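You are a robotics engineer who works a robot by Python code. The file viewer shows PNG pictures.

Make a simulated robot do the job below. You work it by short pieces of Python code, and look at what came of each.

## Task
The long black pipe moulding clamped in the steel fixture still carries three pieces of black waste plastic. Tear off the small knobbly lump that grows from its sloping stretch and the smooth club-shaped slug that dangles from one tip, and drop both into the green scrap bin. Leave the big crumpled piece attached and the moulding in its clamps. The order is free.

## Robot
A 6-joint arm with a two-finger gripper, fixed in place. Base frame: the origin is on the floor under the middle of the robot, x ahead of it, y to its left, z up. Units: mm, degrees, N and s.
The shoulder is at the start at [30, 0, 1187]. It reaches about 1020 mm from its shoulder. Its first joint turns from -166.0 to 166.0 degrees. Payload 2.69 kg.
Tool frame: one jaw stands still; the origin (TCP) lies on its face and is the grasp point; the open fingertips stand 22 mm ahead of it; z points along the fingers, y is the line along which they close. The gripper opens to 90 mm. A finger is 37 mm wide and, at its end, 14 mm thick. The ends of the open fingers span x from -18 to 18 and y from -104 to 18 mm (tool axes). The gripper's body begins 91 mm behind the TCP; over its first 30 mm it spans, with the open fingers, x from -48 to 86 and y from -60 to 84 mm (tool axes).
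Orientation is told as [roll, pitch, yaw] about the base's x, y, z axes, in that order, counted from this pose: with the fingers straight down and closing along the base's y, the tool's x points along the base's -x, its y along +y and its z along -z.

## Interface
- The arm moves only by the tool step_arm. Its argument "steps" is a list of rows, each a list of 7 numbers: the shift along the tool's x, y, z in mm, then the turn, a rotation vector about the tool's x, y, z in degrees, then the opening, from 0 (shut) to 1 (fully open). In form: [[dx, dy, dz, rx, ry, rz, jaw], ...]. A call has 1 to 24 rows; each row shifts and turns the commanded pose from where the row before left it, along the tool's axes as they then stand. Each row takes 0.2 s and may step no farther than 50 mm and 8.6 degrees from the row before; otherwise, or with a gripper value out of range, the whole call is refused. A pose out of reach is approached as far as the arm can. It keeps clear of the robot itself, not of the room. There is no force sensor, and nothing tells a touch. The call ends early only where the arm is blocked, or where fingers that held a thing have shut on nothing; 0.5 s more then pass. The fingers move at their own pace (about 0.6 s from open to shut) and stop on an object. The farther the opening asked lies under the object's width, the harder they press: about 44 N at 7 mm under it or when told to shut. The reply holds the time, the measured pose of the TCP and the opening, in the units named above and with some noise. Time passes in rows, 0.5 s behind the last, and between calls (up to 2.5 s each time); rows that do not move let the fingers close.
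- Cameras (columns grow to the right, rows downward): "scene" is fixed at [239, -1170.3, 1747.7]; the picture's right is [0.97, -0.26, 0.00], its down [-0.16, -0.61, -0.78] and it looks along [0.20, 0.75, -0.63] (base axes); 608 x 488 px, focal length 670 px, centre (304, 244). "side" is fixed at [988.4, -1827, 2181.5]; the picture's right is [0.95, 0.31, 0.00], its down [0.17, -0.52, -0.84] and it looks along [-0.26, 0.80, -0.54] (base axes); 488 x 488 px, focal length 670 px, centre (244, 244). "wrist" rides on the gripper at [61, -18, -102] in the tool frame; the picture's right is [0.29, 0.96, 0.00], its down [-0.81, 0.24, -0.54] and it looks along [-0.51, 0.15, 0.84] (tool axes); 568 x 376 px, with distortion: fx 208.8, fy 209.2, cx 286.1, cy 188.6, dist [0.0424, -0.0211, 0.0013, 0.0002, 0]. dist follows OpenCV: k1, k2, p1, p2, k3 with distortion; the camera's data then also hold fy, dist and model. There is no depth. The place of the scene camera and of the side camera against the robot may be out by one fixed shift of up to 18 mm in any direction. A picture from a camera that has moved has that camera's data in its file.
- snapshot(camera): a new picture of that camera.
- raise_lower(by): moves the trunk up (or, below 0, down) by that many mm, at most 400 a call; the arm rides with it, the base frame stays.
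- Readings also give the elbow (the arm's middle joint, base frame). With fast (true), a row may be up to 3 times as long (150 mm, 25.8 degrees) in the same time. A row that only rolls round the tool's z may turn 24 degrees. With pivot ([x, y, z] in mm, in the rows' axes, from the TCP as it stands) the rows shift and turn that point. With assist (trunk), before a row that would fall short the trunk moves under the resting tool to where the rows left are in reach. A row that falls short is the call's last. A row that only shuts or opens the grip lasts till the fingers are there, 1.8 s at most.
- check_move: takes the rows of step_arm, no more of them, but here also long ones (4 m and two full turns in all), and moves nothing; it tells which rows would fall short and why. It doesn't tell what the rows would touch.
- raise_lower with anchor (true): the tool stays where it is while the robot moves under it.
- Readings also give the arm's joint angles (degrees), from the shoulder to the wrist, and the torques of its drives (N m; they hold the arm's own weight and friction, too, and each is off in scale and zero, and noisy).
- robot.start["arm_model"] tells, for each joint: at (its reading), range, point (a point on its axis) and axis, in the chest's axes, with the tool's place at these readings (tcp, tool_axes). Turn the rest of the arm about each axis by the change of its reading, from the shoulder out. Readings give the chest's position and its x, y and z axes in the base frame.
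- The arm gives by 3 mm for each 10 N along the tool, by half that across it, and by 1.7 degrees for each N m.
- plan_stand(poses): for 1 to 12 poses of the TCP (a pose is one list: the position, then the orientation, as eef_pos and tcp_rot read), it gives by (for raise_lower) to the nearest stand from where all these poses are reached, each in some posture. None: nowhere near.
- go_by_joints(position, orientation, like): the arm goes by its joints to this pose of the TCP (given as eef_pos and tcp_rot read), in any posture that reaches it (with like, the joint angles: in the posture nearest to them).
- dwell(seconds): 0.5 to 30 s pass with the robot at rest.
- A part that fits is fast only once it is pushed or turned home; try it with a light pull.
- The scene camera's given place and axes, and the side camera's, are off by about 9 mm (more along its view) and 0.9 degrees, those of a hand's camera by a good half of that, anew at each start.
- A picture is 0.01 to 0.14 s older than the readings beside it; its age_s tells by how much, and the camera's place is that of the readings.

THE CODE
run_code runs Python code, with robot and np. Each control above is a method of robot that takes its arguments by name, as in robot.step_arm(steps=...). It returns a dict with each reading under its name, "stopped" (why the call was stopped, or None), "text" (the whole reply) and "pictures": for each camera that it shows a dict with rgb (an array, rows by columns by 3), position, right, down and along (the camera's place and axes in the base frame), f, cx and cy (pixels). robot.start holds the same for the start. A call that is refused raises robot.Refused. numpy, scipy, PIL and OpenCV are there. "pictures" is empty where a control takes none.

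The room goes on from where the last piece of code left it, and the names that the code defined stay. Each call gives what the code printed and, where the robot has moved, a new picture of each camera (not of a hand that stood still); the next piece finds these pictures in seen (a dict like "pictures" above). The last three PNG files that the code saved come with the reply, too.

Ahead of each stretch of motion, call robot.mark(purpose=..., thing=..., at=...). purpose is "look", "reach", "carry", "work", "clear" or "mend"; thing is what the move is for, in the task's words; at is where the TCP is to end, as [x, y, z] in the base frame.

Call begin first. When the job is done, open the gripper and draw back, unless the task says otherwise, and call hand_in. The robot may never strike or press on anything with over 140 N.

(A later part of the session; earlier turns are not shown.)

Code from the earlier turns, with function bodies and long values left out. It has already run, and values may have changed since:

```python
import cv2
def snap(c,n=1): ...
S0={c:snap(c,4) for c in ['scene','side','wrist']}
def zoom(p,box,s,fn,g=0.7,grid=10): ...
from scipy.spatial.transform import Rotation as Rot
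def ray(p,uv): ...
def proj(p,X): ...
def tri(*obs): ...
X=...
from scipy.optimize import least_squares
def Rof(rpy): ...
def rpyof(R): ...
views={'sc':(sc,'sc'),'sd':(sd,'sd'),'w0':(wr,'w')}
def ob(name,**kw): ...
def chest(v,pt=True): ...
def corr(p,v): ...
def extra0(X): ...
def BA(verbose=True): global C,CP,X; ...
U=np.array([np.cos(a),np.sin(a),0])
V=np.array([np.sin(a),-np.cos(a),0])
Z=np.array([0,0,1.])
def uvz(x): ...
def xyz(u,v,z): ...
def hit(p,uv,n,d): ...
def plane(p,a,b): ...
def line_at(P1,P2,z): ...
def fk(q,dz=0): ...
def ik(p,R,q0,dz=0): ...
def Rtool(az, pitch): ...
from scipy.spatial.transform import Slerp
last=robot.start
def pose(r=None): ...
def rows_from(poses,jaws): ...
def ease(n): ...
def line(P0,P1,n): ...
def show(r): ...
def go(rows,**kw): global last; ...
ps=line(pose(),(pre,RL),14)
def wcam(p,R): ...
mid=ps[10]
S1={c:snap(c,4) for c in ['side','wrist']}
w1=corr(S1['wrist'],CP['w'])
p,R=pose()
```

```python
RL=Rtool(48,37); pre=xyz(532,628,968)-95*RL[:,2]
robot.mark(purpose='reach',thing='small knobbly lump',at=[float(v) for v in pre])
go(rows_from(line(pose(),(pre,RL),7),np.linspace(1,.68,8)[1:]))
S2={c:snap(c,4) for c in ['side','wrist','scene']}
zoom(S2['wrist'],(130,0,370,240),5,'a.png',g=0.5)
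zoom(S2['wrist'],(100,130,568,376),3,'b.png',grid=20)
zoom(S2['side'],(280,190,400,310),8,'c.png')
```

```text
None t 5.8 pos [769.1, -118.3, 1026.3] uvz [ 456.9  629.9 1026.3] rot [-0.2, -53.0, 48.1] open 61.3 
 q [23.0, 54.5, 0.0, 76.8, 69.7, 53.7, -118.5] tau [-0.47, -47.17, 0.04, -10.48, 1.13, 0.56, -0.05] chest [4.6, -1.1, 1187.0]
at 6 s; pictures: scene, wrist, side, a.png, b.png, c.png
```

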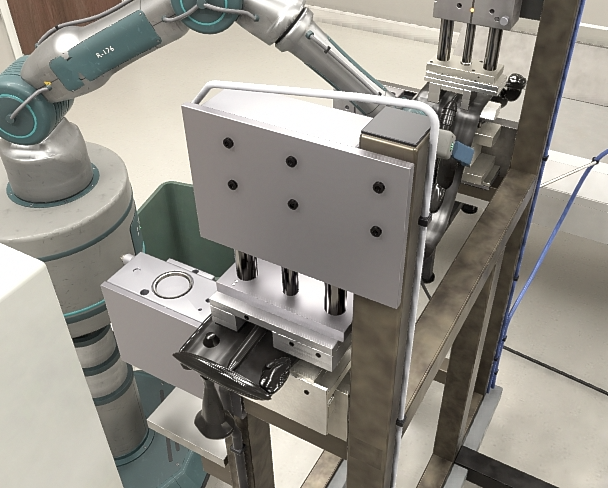

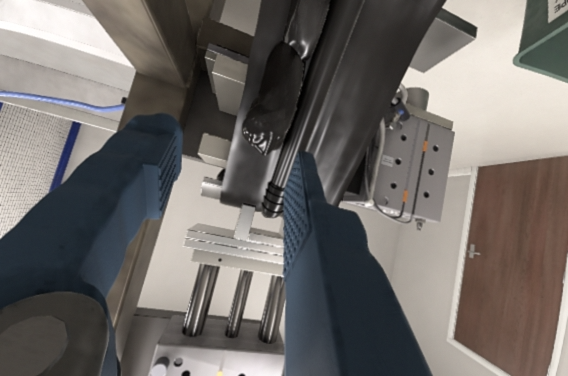

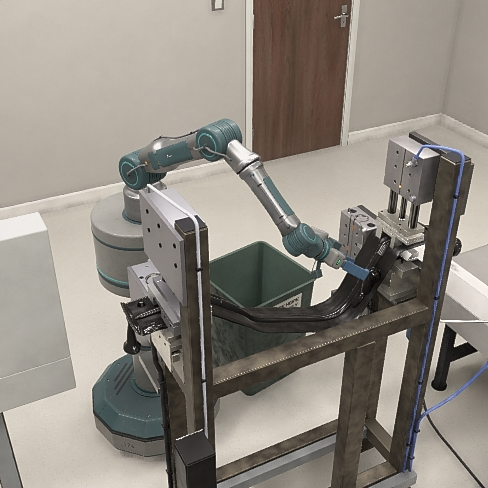

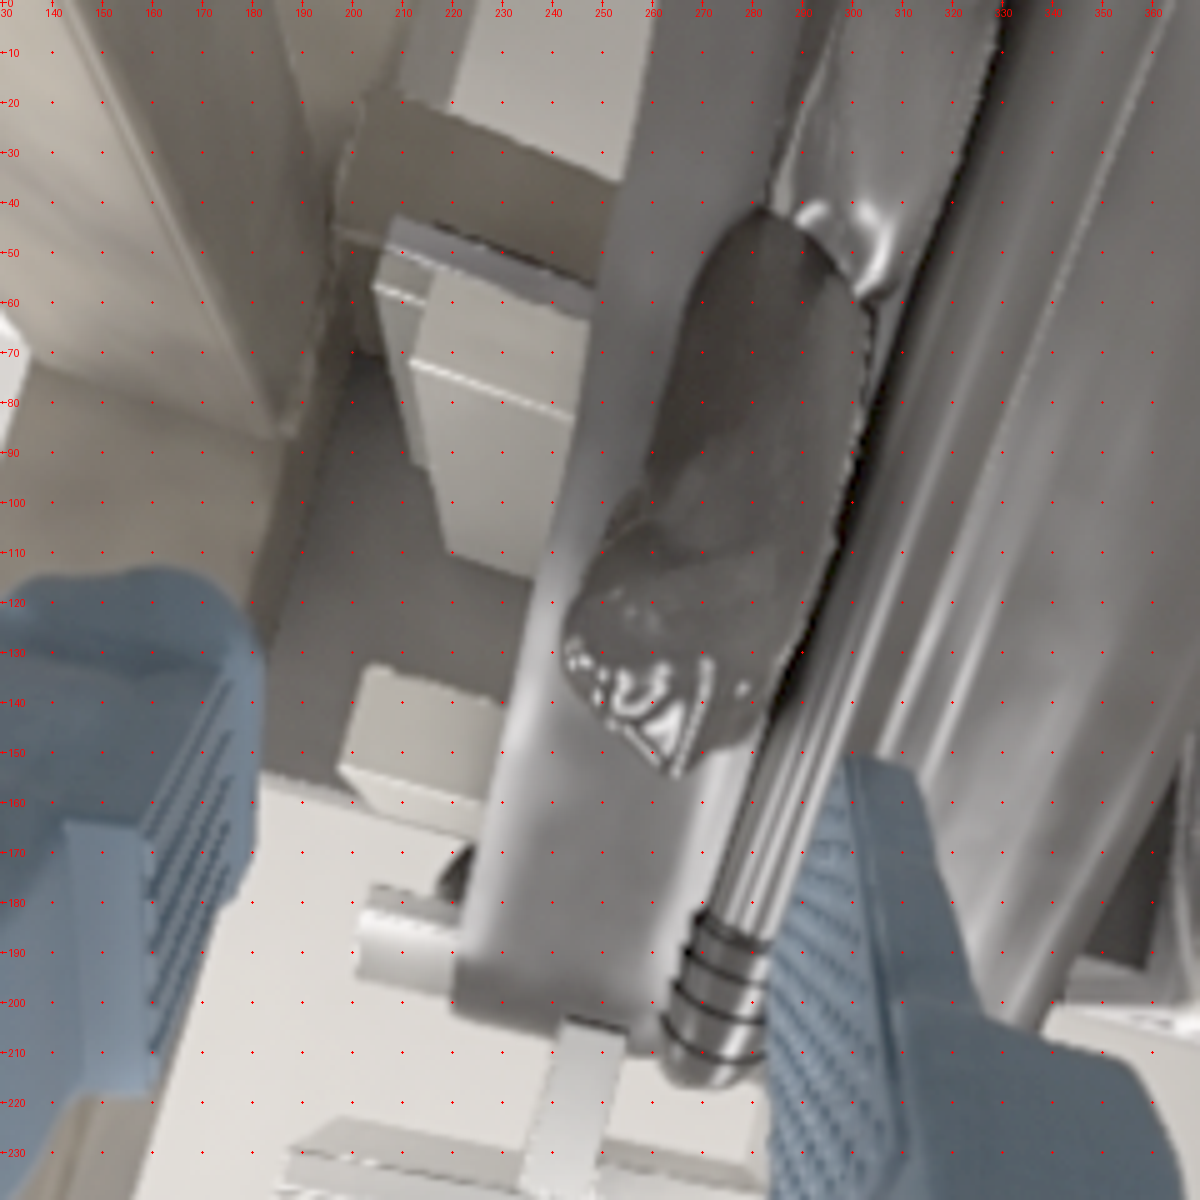

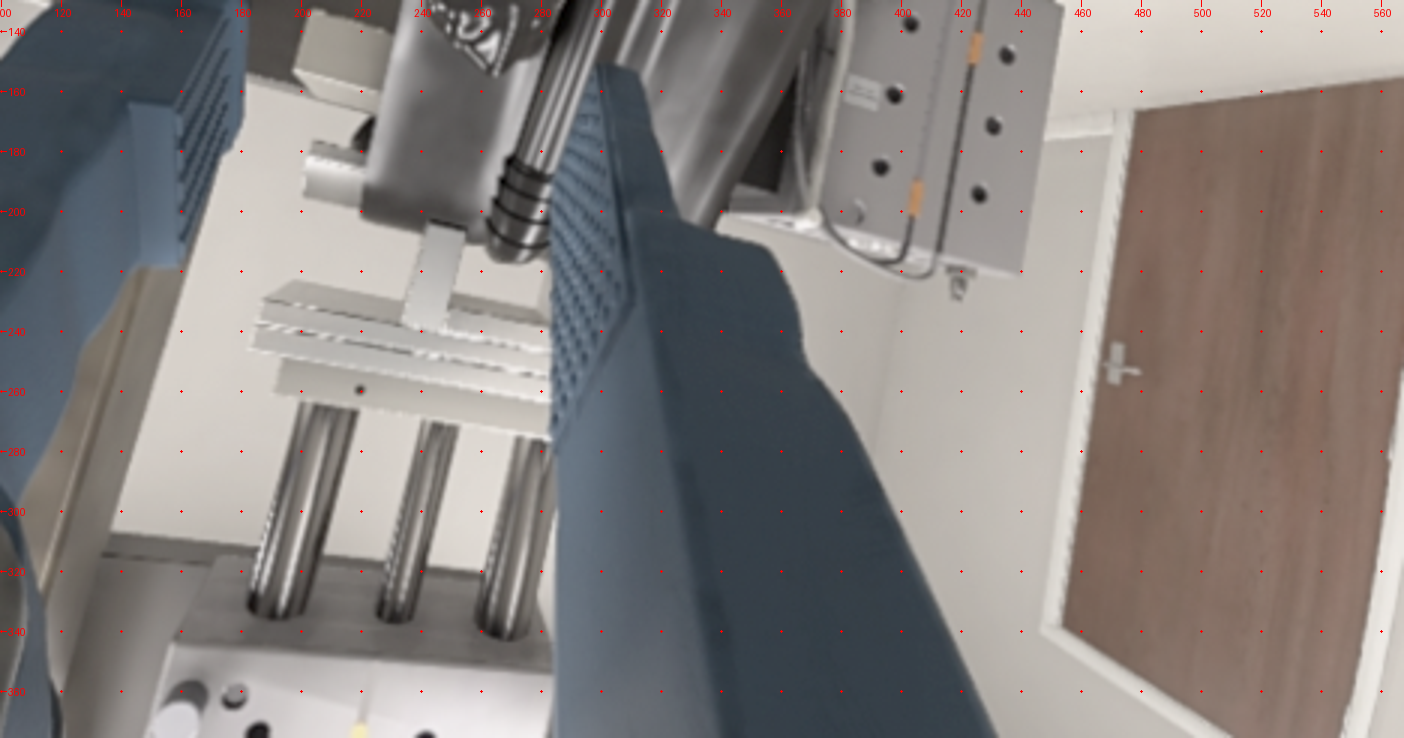

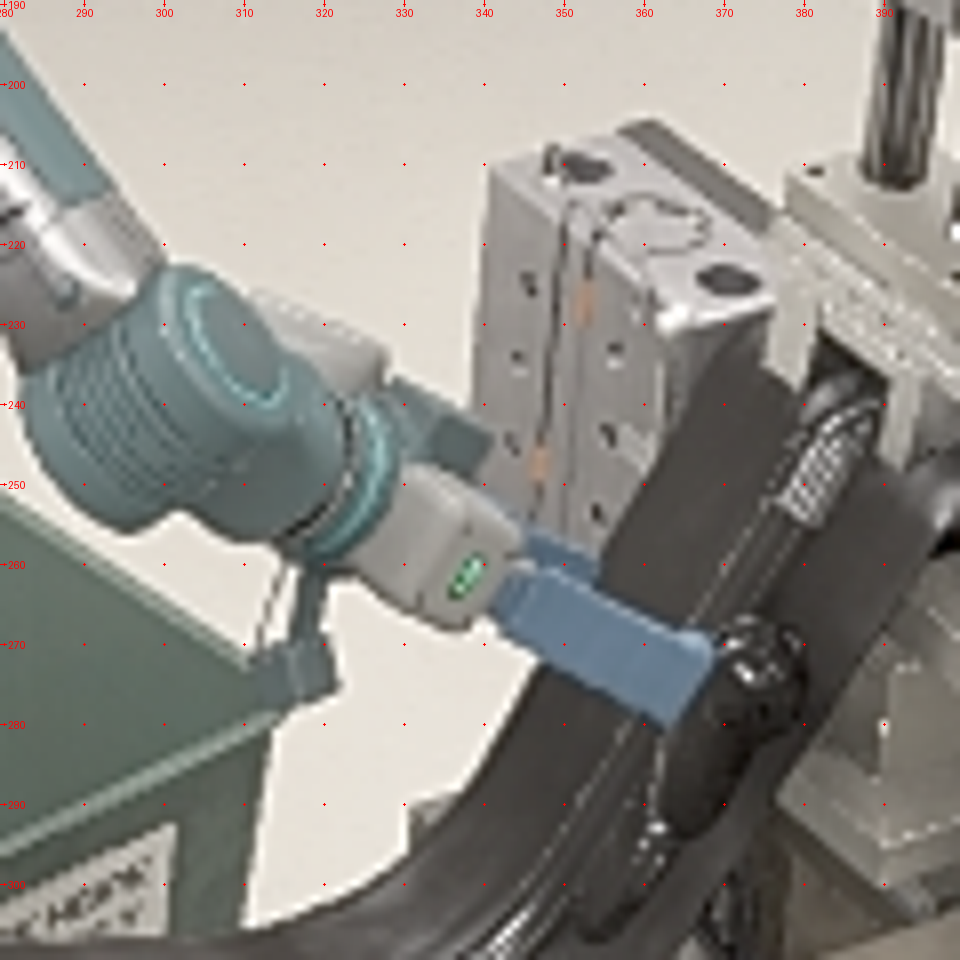

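```python
views['w2']=(S2['wrist'],'w')
ob('orange',w2=(404.7,195.7));ob('orange2',w2=(424.7,146));ob('cylcorner',w2=(439.3,220.7));ob('h6',w2=(219.5,259.3));ob('hc1',w2=(426,194.3));ob('hc2',w2=(393,185.3));ob('foot2',w2=(254.7,206.3));ob('led',w2=(219.5,373.5));ob('h2',w2=(185.7,374))
BA(False)
SIL={'w1':[(169,38),(176,41),(186,49),(190,50),(193,60),(194,75),(193,92),(192.5,110),(188,118),(186,127),(183,133),(176,134),(169,131.5),(164,131.5),(152,125),(141,117),(137,108),(138,99),(143,90),(151,84),(156,70),(158,55),(163,44)],
'w2':[(282,41),(290,44),(297,53),(304,61),(304,72),(301,90),(297,108),(291,125),(284,140),(280,148),(268,151),(264,155.5),(252,147),(243,134),(243,123),(249,111),(253,102),(258,95),(262,75),(267,57),(274,46)],
'sc':[(452,144.3),(457,145.5),(461,150),(462.5,157),(460,164),(455,168),(453.5,177),(451,184),(446,188.5),(441,186),(437,181),(436.5,172),(438,164),(441,156),(445,149)],
'sd':[(372,266),(377,267.5),(380,272),(380.5,277),(378,281),(374,283),(371,290),(367,294),(364,294),(361.5,290),(361.5,284),(364,277),(367,271)]}
def inside(c,poly,Pts):
    m=np.zeros((500*4,620*4),np.uint8);cv2.fillPoly(m,[(np.array(poly)*4).astype(np.int32)],1)
    uv=(proj(c,Pts)*4).round().astype(int);ok=(uv[:,0]>=0)&(uv[:,0]<620*4)&(uv[:,1]>=0)&(uv[:,1]<2000)
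    o=np.zeros(len(Pts),bool);o[ok]=m[uv[ok,1],uv[ok,0]]>0;return o
sl=np.radians(57.6); SS=U*np.cos(sl)+Z*np.sin(sl); NN=-U*np.sin(sl)+Z*np.cos(sl); O=xyz(560.4,0,968)
def svn(x): d=x-O; return np.array([d@SS,d@V,d@NN])
g=np.mgrid[-100:30:1.,615:690:1.,-20:60:1.].reshape(3,-1).T
Pts=O+g[:,:1]*SS+g[:,1:2]*V+g[:,2:]*NN
ins=np.ones(len(g),bool)
for k in SIL: ins[ins]=inside(C[k],SIL[k],Pts[ins])
H=g[ins]
for s in range(-90,20,6):
    h=H[H[:,0]==s]
    if len(h): print(s,'v',h[:,1].min(),h[:,1].max(),'n',h[:,2].min(),h[:,2].max(),'n at vmin',h[h[:,1]<=h[:,1].min()+1,2].mean().round(),'n at vmax',h[h[:,1]>=h[:,1].max()-1,2].mean().round())
for nm,a_,b_ in [('peak',(165.5,131),(264.5,155.5)),('right corner',(138,109),(243,130)),('low',(169,38),(282,41)),('ridge',(163.7,106),(271,131))]:
    x,e=tri((C['w1'],a_),(C['w2'],b_));print(nm,svn(x),e)
for nm,P1,P2 in [('rib',plane(C['w1'],(206,160),(210,10)),plane(C['w2'],(281,180),(347,5))),('redge',plane(C['w1'],(150,150),(147,10)),plane(C['w2'],(224,175),(259,10)))]:
    print(nm,[svn(xyz(*line_at(P1,P2,z))) for z in (1020,968,900,860)])
print('head',svn(X['lump head']))
# jaw pad in tool frame
ct=wcam(np.zeros(3),np.eye(3))
for nm,uv,x in [('open tip near',(93.5,121.5),15),('open heel near',(89,157.5),15),('open heel far',(103,218),-15),('open tipfar',(110,168),-15),('61 tip near',(176,130),15),('61 heel near',(157.5,165),15),('61 heel far',(160,218),-15),('61 tip far',(180,171),-15),('61 end',(170,114),16),('61 end2',(181,128),16),
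  ('fix tip near',(298.5,150.5),16),('fix tip far',(283.5,191),-16),('fix heel near',(308,228),16),('fix heel far',(284,275),-16)]:
    print(nm,hit(ct,uv,np.array([1.,0,0]),x))
zoom(S2['scene'],(420,110,500,190),10,'a.png')
```

```text
{'sc': [-1.53, 11.2, 3.12, -0.43, -0.7, 0.76], 'sd': [1.44, 2.71, -15.25, 0.21, 0.01, 0.12], 'w': [-3.78, -1.31, 1.84, -0.08, 0.2, 0.05]} 14.50598611448466
-78 v 637.0 658.0 n -20.0 11.0 n at vmin -10.0 n at vmax 1.0
-72 v 632.0 662.0 n -20.0 20.0 n at vmin -0.0 n at vmax 2.0
-66 v 629.0 663.0 n -20.0 25.0 n at vmin 1.0 n at vmax 3.0
-60 v 628.0 664.0 n -20.0 29.0 n at vmin 3.0 n at vmax 3.0
-54 v 627.0 664.0 n -20.0 33.0 n at vmin 6.0 n at vmax 4.0
-48 v 626.0 664.0 n -20.0 34.0 n at vmin 7.0 n at vmax 5.0
-42 v 626.0 663.0 n -20.0 37.0 n at vmin 8.0 n at vmax 8.0
-36 v 625.0 663.0 n -20.0 40.0 n at vmin 9.0 n at vmax 12.0
-30 v 626.0 666.0 n -20.0 41.0 n at vmin 9.0 n at vmax 13.0
-24 v 626.0 667.0 n -20.0 46.0 n at vmin 8.0 n at vmax 13.0
-18 v 626.0 668.0 n -20.0 49.0 n at vmin 8.0 n at vmax 14.0
-12 v 628.0 670.0 n -20.0 52.0 n at vmin 8.0 n at vmax 14.0
-6 v 630.0 670.0 n -20.0 52.0 n at vmin 11.0 n at vmax 11.0
0 v 632.0 668.0 n -17.0 49.0 n at vmin 9.0 n at vmax 15.0
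6 v 636.0 664.0 n -8.0 41.0 n at vmin 5.0 n at vmax 12.0
12 v 642.0 655.0 n 6.0 25.0 n at vmin 8.0 n at vmax 14.0
peak [ 11.6 643.3  28.5] [array([ 0., -0.]), array([-0.,  0.])]
right corner [ -6.7 668.3  31.8] [array([ 0.1, -0.2]), array([-0.2,  0.2])]
low [-83.5 654.4   1.2] [array([-0.1,  0.4]), array([ 0.3, -0.4])]
ridge [-12.8 644.1  29.3] [array([ 0.2, -0.3]), array([-0.2,  0.3])]
rib [array([ 64. , 613.9,  -3.9]), array([  1.3, 613. ,  -2. ]), array([-80.8, 611.9,   0.5]), array([-129.1,  611.3,    1.9])]
redge [array([ 61.8, 679.3,  -0.3]), array([  0.4, 679. ,  -0.6]), array([-79.9, 678.8,  -1. ]), array([-127.2,  678.6,   -1.2])]
head [-10.7 651.7  14.7]
open tip near [ 15.  -89.6 -11.2]
open heel near [ 15.  -73.5 -36.6]
open heel far [-15.  -75.7 -33.4]
open tipfar [-15.  -94.6   0.4]
61 tip near [ 15.  -63.1   2.5]
61 heel near [ 15.  -55.3 -31.4]
61 heel far [-15.  -56.9 -27.3]
61 tip far [-15.  -64.8  13.3]
61 end [ 16.  -72.8  18.5]
61 end2 [ 16.  -61.4   4.2]
fix tip near [16.   0.9 19.2]
fix tip far [-16.    0.8  21. ]
fix heel near [ 16.    0.3 -48.4]
fix heel far [-16.    1.3 -44.2]
at 6 s; pictures: a.png
```

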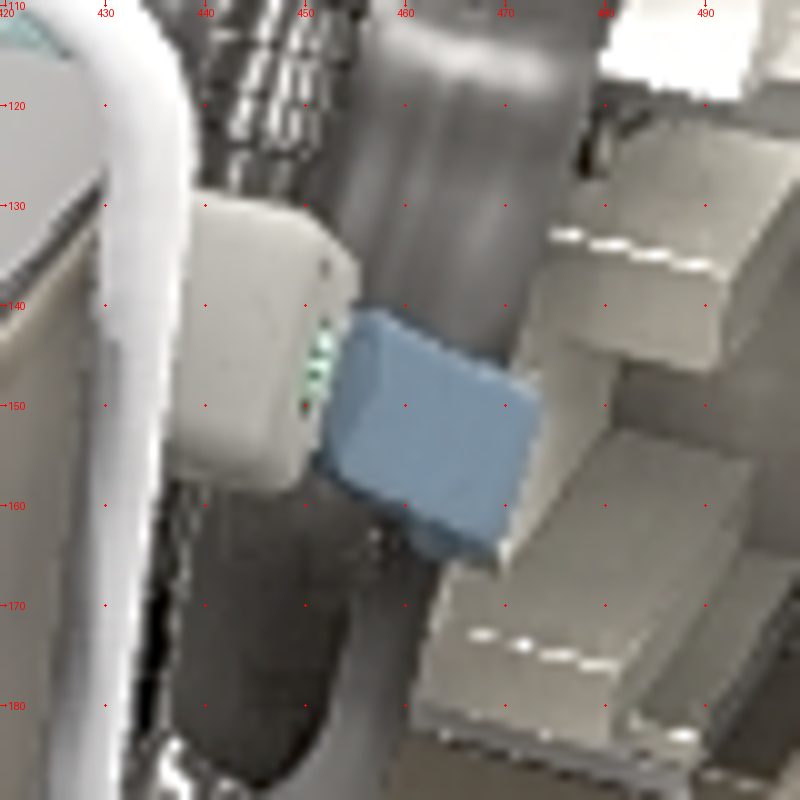

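```python
c0=O+0*SS+613*V-1.8*NN
for k,uv in [('w1',(195.5,100)),('w1',(219.7,100)),('w2',(299.5,100)),('w2',(328,100))]:
    o,d=ray(C[k],uv);n=np.cross(d,SS);n/=np.linalg.norm(n);print(k,abs((c0-o)@n))
RG_=Rtool(46.3,32.4); G=O-15*SS+624*V+34*NN
print(G,svn(pose()[0]))
P0=pose()
a1=(G-30*RG_[:,2]-1.0*V,RG_)
sl_=Slerp([0,1],Rot.from_matrix([P0[1],RG_]))
ps=[(P0[0]+(a1[0]-P0[0])*s,sl_(s).as_matrix()) for s in (0,.15,.43,.73,1)]+[(G-d*RG_[:,2]-d/30*V,RG_) for d in (17,8,2.5,0)]
rows=rows_from(ps,[.68]*8)
print(robot.check_move(steps=rows)['text'])
robot.mark(purpose='reach',thing='small knobbly lump',at=[float(v) for v in G])
go(rows); print(svn(pose()[0]))
S3={c:snap(c,3) for c in ['side','wrist']}
zoom(S3['wrist'],(130,40,390,300),4,'a.png',g=0.5,grid=20)
zoom(S3['side'],(300,210,420,330),8,'c.png')
```

```text
w1 12.472789243079161
w1 12.977479886535045
w2 10.178604560877467
w2 16.543722570366782
[811.9 -66.7 973.6] [ -6.2 629.9 118.6]
every row is in reach
None t 7.9 pos [812.0, -67.0, 973.5] uvz [523.5 624.3 973.5] rot [0.1, -57.7, 46.4] open 61.3 
 q [18.3, 62.6, 0.0, 71.9, 80.6, 50.9, -123.8] tau [0.66, -49.78, -0.8, -8.75, 1.01, 0.74, -0.17] chest [4.9, -0.9, 1187.0]
[-15.1 624.3  34.1]
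at 8 s; pictures: scene, wrist, side, a.png, c.png
```

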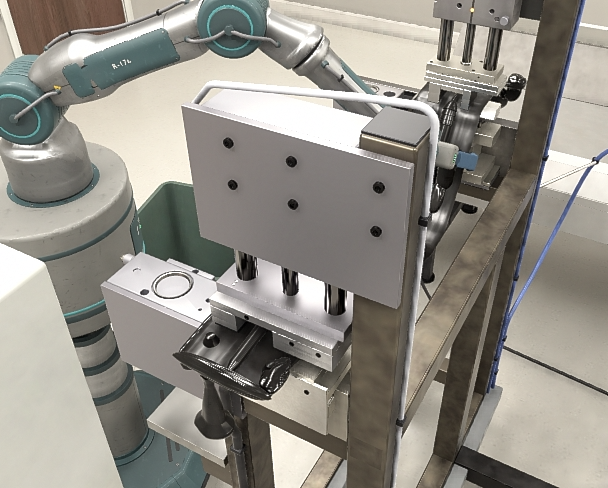

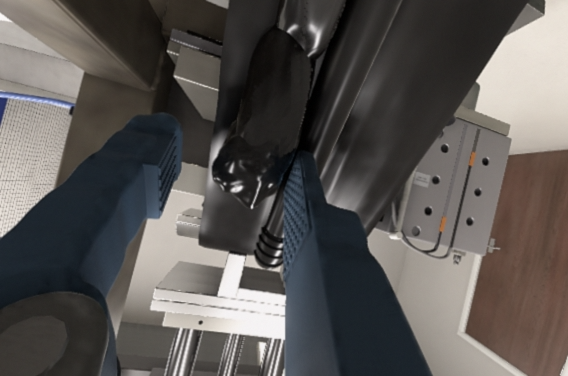

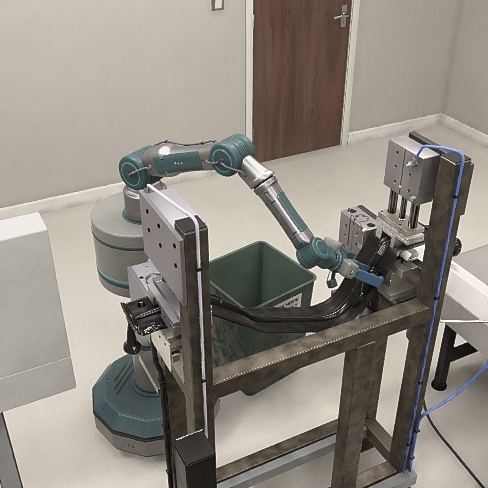

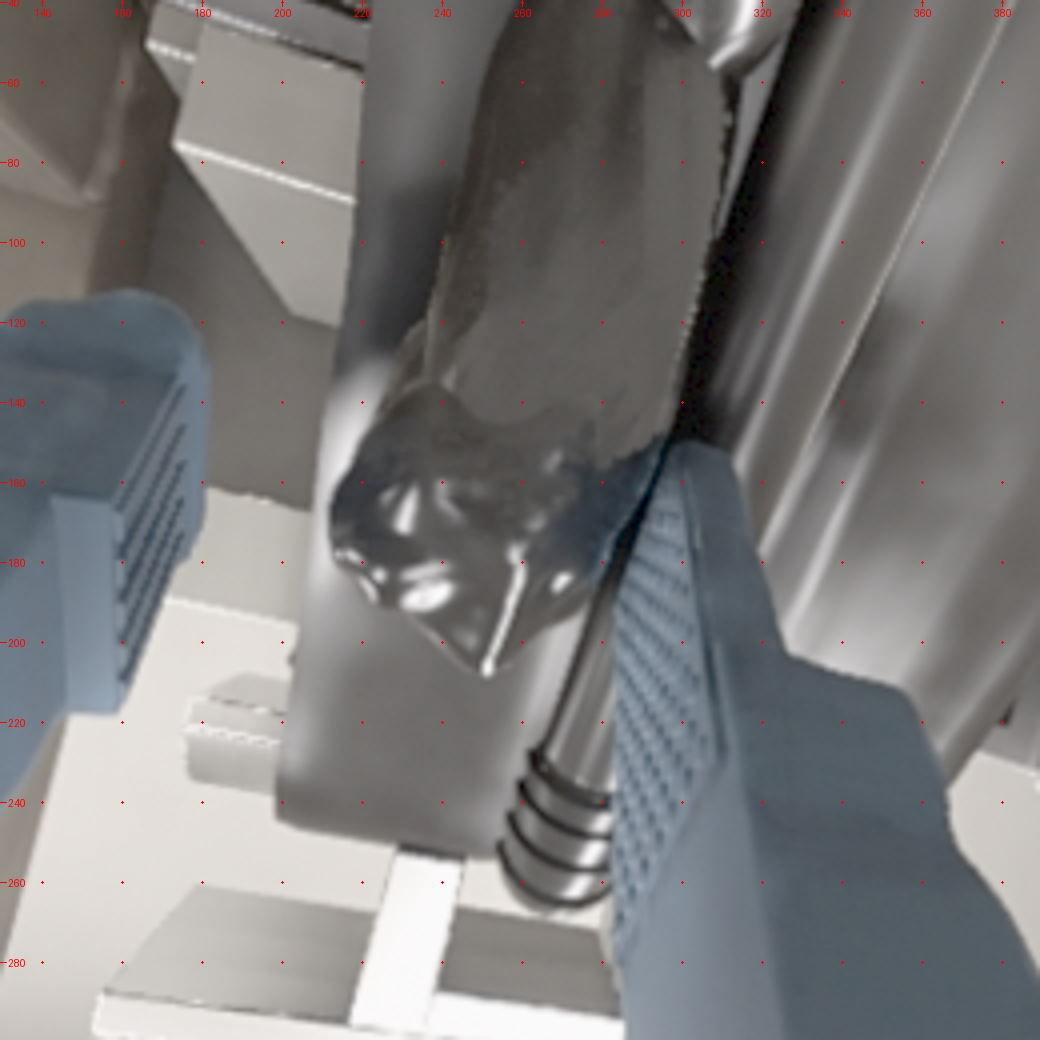

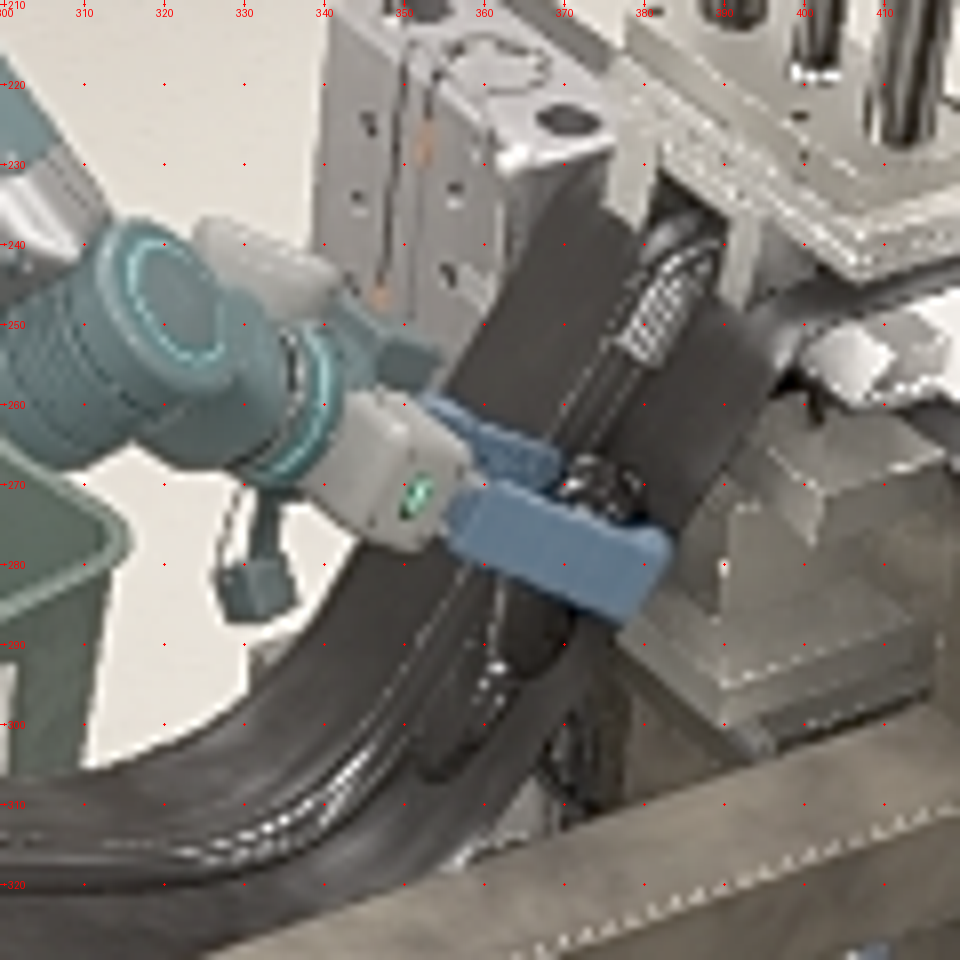

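```python
w3=corr(S3['wrist'],CP['w'])
for nm,a_,b_,c_ in [('peak',(165.5,131),(264.5,155.5),(251,209)),('right corner',(138,109),(243,130),(212,172))]:
    x,e=tri((C['w1'],a_),(C['w2'],b_),(w3,c_));print(nm,svn(x),e)
tau0=np.array(last['joint torques'])
robot.mark(purpose='reach',thing='small knobbly lump',at=[float(v) for v in G+RG_@[0,-2,1.5]])
go([[0,-1,1.5,0,0,0,.56],[0,-1,0,0,0,0,.45],[0,0,0,0,0,0,0]]); print(svn(pose()[0]))
zoom(snap('wrist',2),(130,20,390,280),4,'a.png',g=0.5,grid=20)
```

```text
peak [ 11.5 643.   29. ] [array([ 0.1, -0.1]), array([0.4, 0.2]), array([-0.8, -0.1])]
right corner [ -7.  669.   29.3] [array([ 1.2, -0.2]), array([-0.6, -1. ]), array([-0.7,  2.2])]
None t 9.0 pos [815.3, -69.9, 972.6] uvz [523.8 628.7 972.6] rot [0.8, -57.7, 45.5] open 38.1 
 q [18.4, 63.1, 0.0, 70.9, 80.2, 51.0, -122.9] tau [-4.42, -48.73, 0.46, -8.34, 0.3, 2.16, -0.14] chest [6.6, -2.7, 1185.6]
[-15.7 628.7  33.4]
at 9 s; pictures: scene, wrist, side, a.png
```

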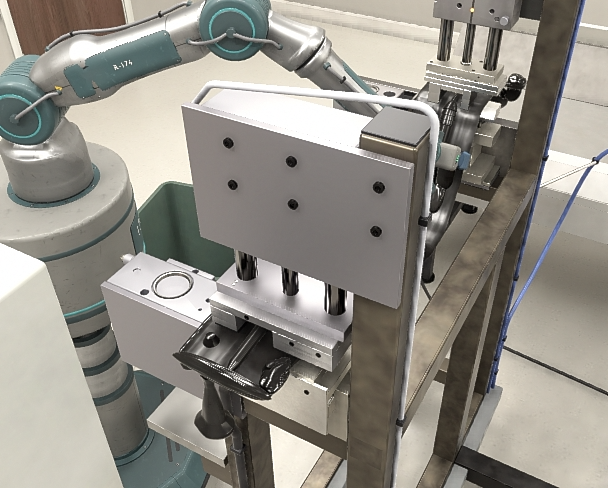

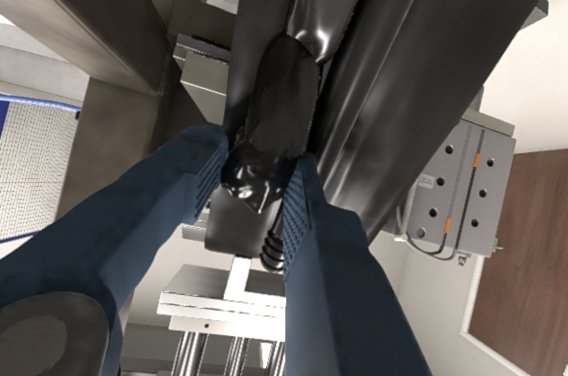

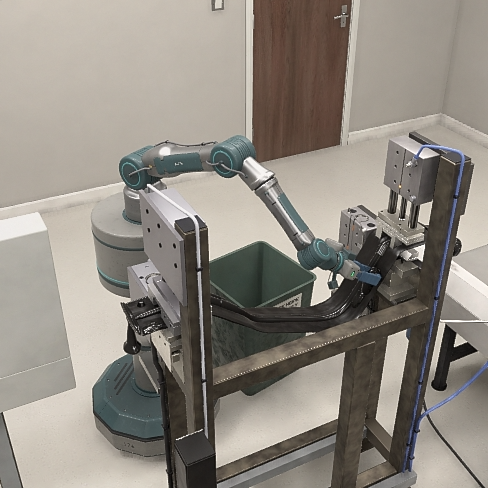

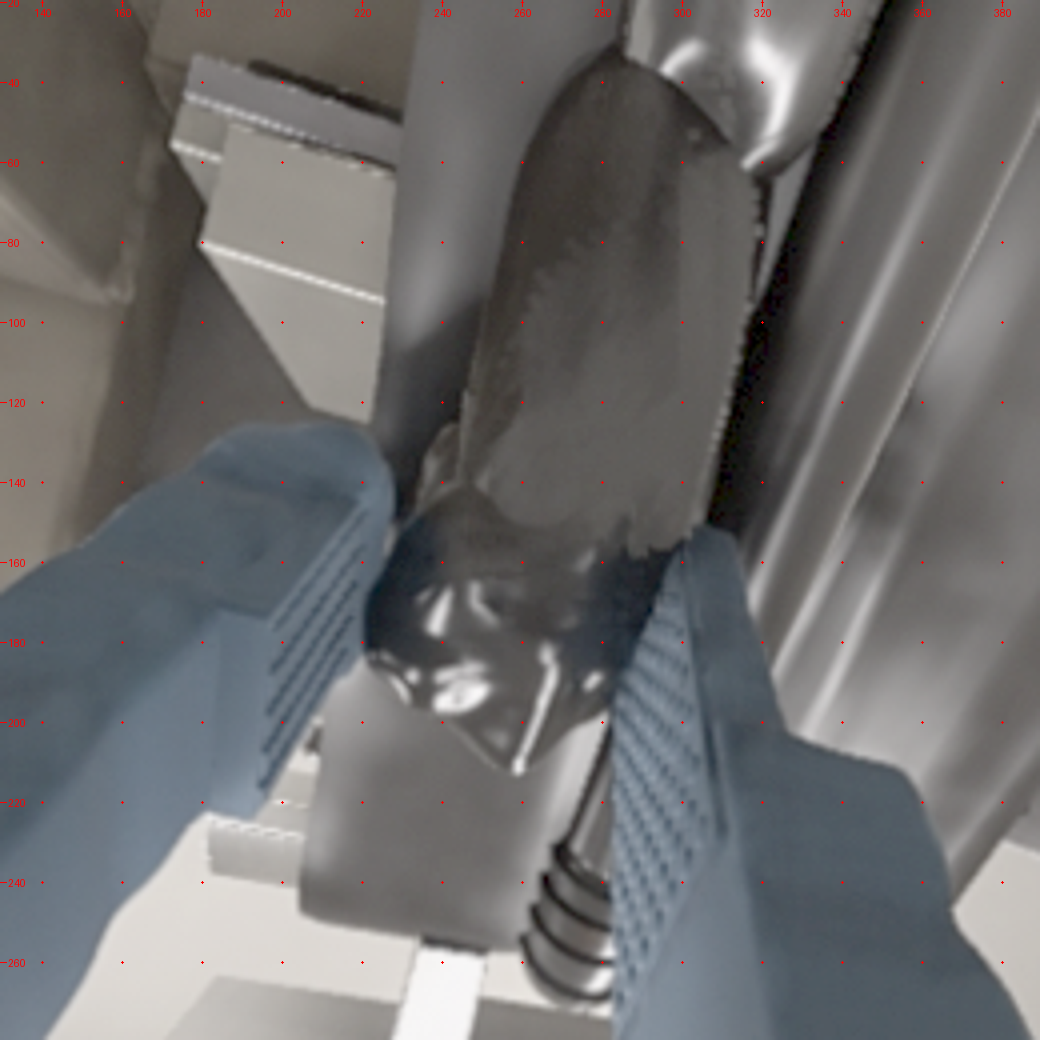

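```python
p,R=pose()
robot.mark(purpose='work',thing='small knobbly lump',at=[float(v) for v in p+R@[5,0,-14]])
go([[0,0,-1.25,0,-2,0,0]]*4,pivot=[65,-20,33]); print(svn(pose()[0]))
zoom(snap('wrist',2),(130,20,390,280),4,'a.png',g=0.5,grid=20)
```

```text
None t 10.5 pos [804.7, -77.5, 976.6] uvz [510.9 626.5 976.6] rot [0.7, -65.8, 45.6] open 38.2 
 q [20.7, 64.2, 0.0, 73.5, 89.1, 57.2, -132.4] tau [-0.1, -49.55, 1.17, -8.86, 1.08, 0.84, -0.09] chest [5.3, -1.5, 1186.2]
[-19.2 626.5  46.4]
at 11 s; pictures: scene, wrist, side, a.png
```

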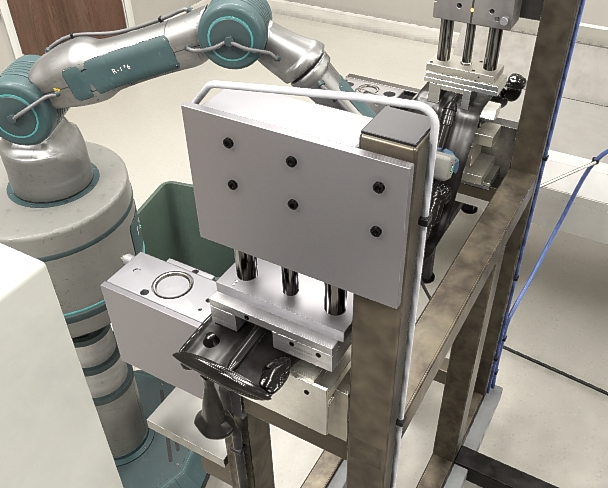

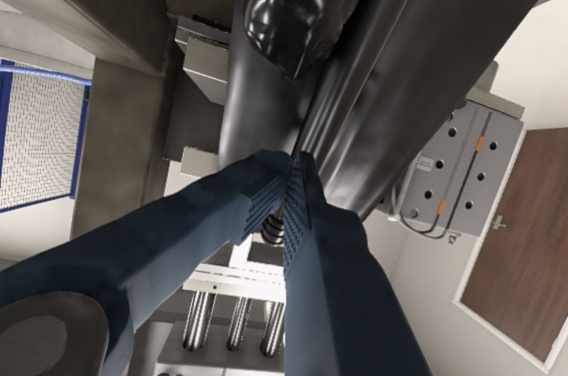

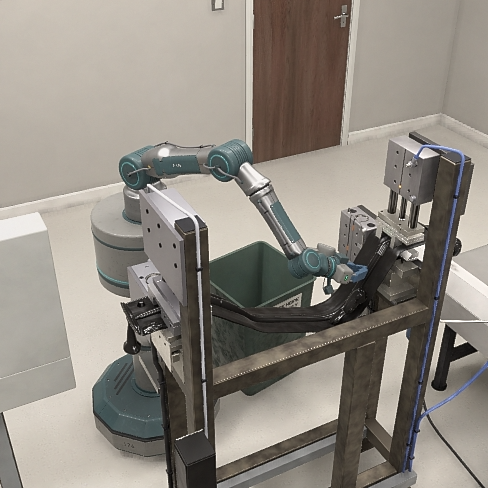

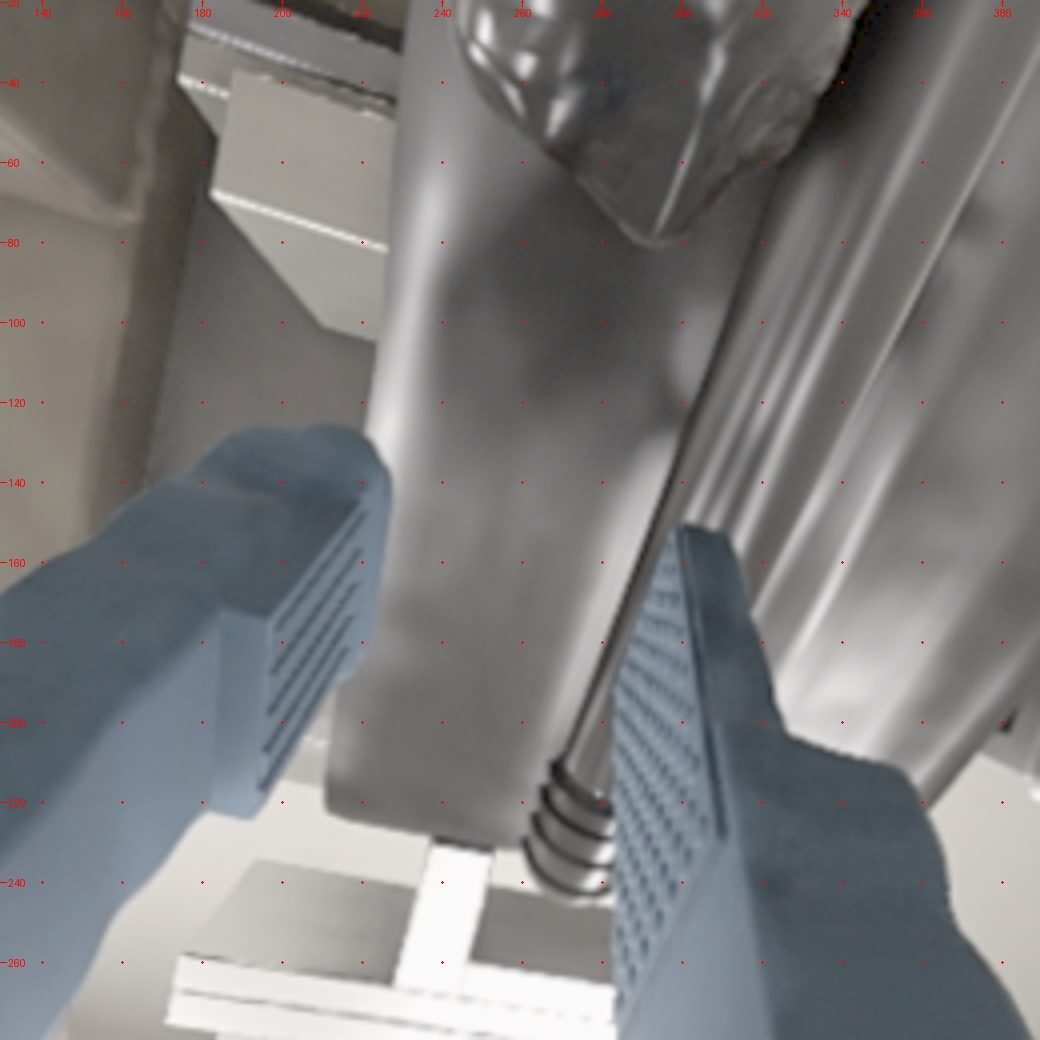

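```python
S4={c:snap(c,4) for c in ['side','wrist','scene']}
last=robot.snapshot(camera='wrist');show(last)
zoom(S4['wrist'],(200,0,400,160),5,'a.png',g=0.5,grid=20)
zoom(S4['scene'],(400,120,500,250),8,'b.png',g=0.55)
zoom(S4['side'],(300,240,400,340),10,'c.png',g=0.55)
```

```text
Traceback (most recent call last):
  File "code21", line 3, in <module>
    last=robot.snapshot(camera='wrist');show(last)
                                        ~~~~^^^^^^
  File "code11", line 21, in show
    print(r['stopped'],'t',r['time_s'],'pos',r['eef_pos'],'uvz',uvz(np.array(r['eef_pos'])),'rot',r['tcp_rot'],'open',r['opening'],'\n q',r['joint angles'],'tau',r['joint torques'],'chest',r['chest position'])
                           ~^^^^^^^^^^
KeyError: 'time_s'
at 11 s; pictures: none, as the robot has not moved
```

```python
print(last['text'])
last={'eef_pos':[804.7,-77.5,976.6],'tcp_rot':[0.7,-65.8,45.6],'joint angles':[20.7, 64.2, 0.0, 73.5, 89.1, 57.2, -132.4]}
zoom(S4['wrist'],(200,0,400,160),5,'a.png',g=0.5,grid=20)
zoom(S4['scene'],(400,120,500,250),8,'b.png',g=0.55)
zoom(S4['side'],(300,240,400,340),10,'c.png',g=0.55)
```

```text
taken
at 11 s; pictures: a.png, b.png, c.png
```

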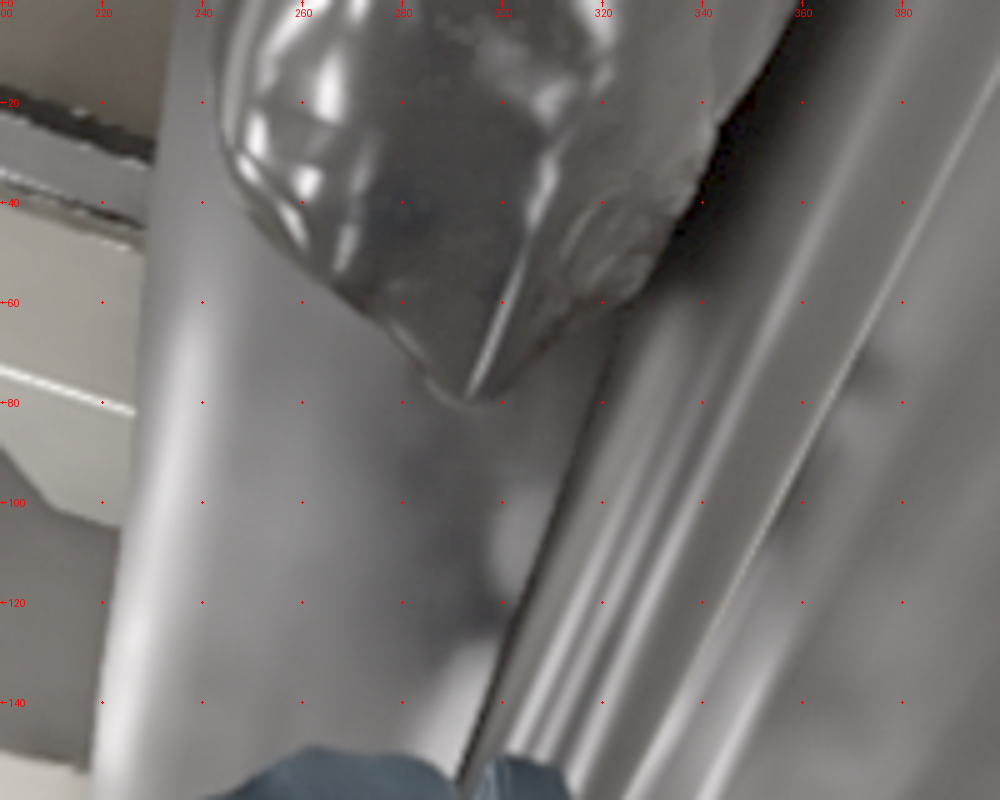

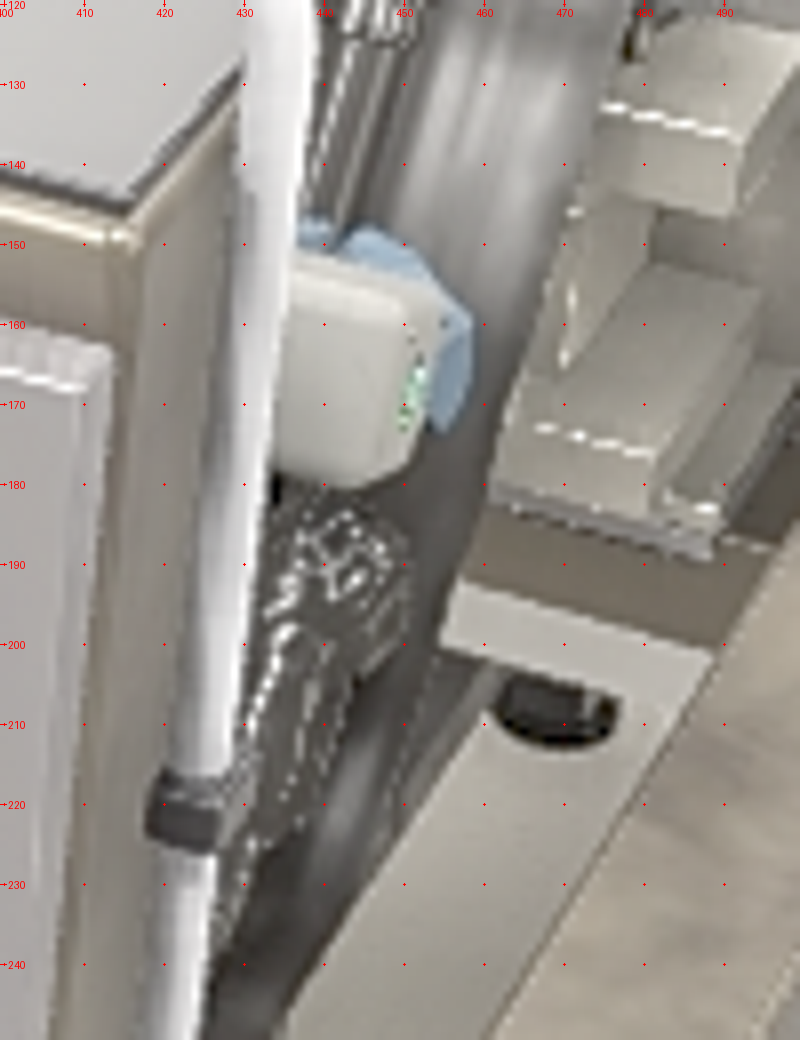

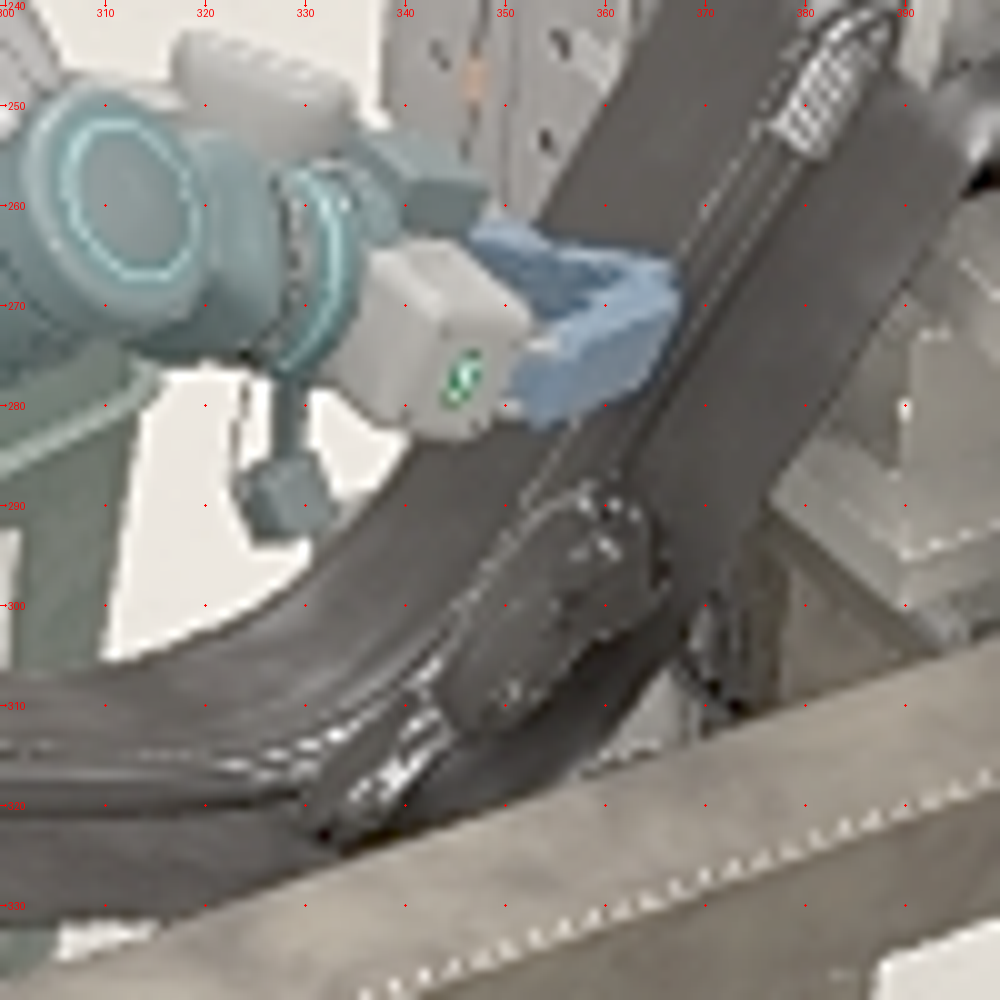

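```python
w4=corr(S4['wrist'],CP['w'])
def fromsvn(a): return O+a[0]*SS+a[1]*V+a[2]*NN
print('tail old',svn(X['tail low']),svn(X['lump body low']))
LP={'peak':(11.5,643,29),'rc':(-7,669,29.5),'ridge':(-12.8,644.1,29.3),'head':svn(X['lump head']),'low':svn(X['lump body low']),'tail':svn(X['tail low'])}
NO=[('peak',w4,(293,80),1),('rc',w4,(245.5,31),3),('ridge',w4,(309.5,33),5),('head',C['sd'],(359,294.5),.7),('head',C['sc'],(441.5,193),1),('low',C['sd'],(346.5,313),.7),('tail',C['sd'],(331.5,323.5),.7)]
cen=fromsvn((-50,647,12))
def tf(x,P): return (np.asarray(P)-cen)@Rot.from_rotvec(x[3:]).as_matrix().T+cen+x[:3]
s=least_squares(lambda x:np.concatenate([(proj(c,tf(x,fromsvn(LP[n])))-uv)/w for n,c,uv,w in NO]),np.zeros(6),x_scale='jac');xl=s.x
print(s.fun,uvz(xl[:3]),uvz(np.degrees(xl[3:])))
for n in LP: x=tf(xl,fromsvn(LP[n]));print(n,uvz(x),svn(x))
# rib centre line and right edge in the bend, from the side camera
zoom(S0['side'],(290,270,390,340),10,'a.png',g=0.55)
zoom(S4['side'],(290,270,390,340),10,'b.png',g=0.55)
zoom(S3['wrist'],(180,0,380,230),5,'c.png',g=0.5)
```

```text
tail old [-138.7  642.2   -1.1] [-81.4 652.6  -0.3]
[ 0.   0.6  0.4 -0.1 -0.1 -0.5  1.4  1.6 -0.  -0.7 -0.9  0.5 -0.5  0.6] [-55.7  -0.2 -58. ] [ -8.6 -23.9 -10.9]
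peak [510.4 640.5 921.4] [-66.1 640.5  17.3]
rc [490.8 665.2 916.3] [-81.  665.2  31.1]
ridge [489.9 640.9 908.4] [-88.2 640.9  27.6]
head [498.3 651.8 899. ] [-91.5 651.8  15.5]
low [447.4 654.4 847.9] [-162.   654.4   31. ]
tail [401.8 643.  813.3] [-215.6  643.    51. ]
at 11 s; pictures: a.png, b.png, c.png
```

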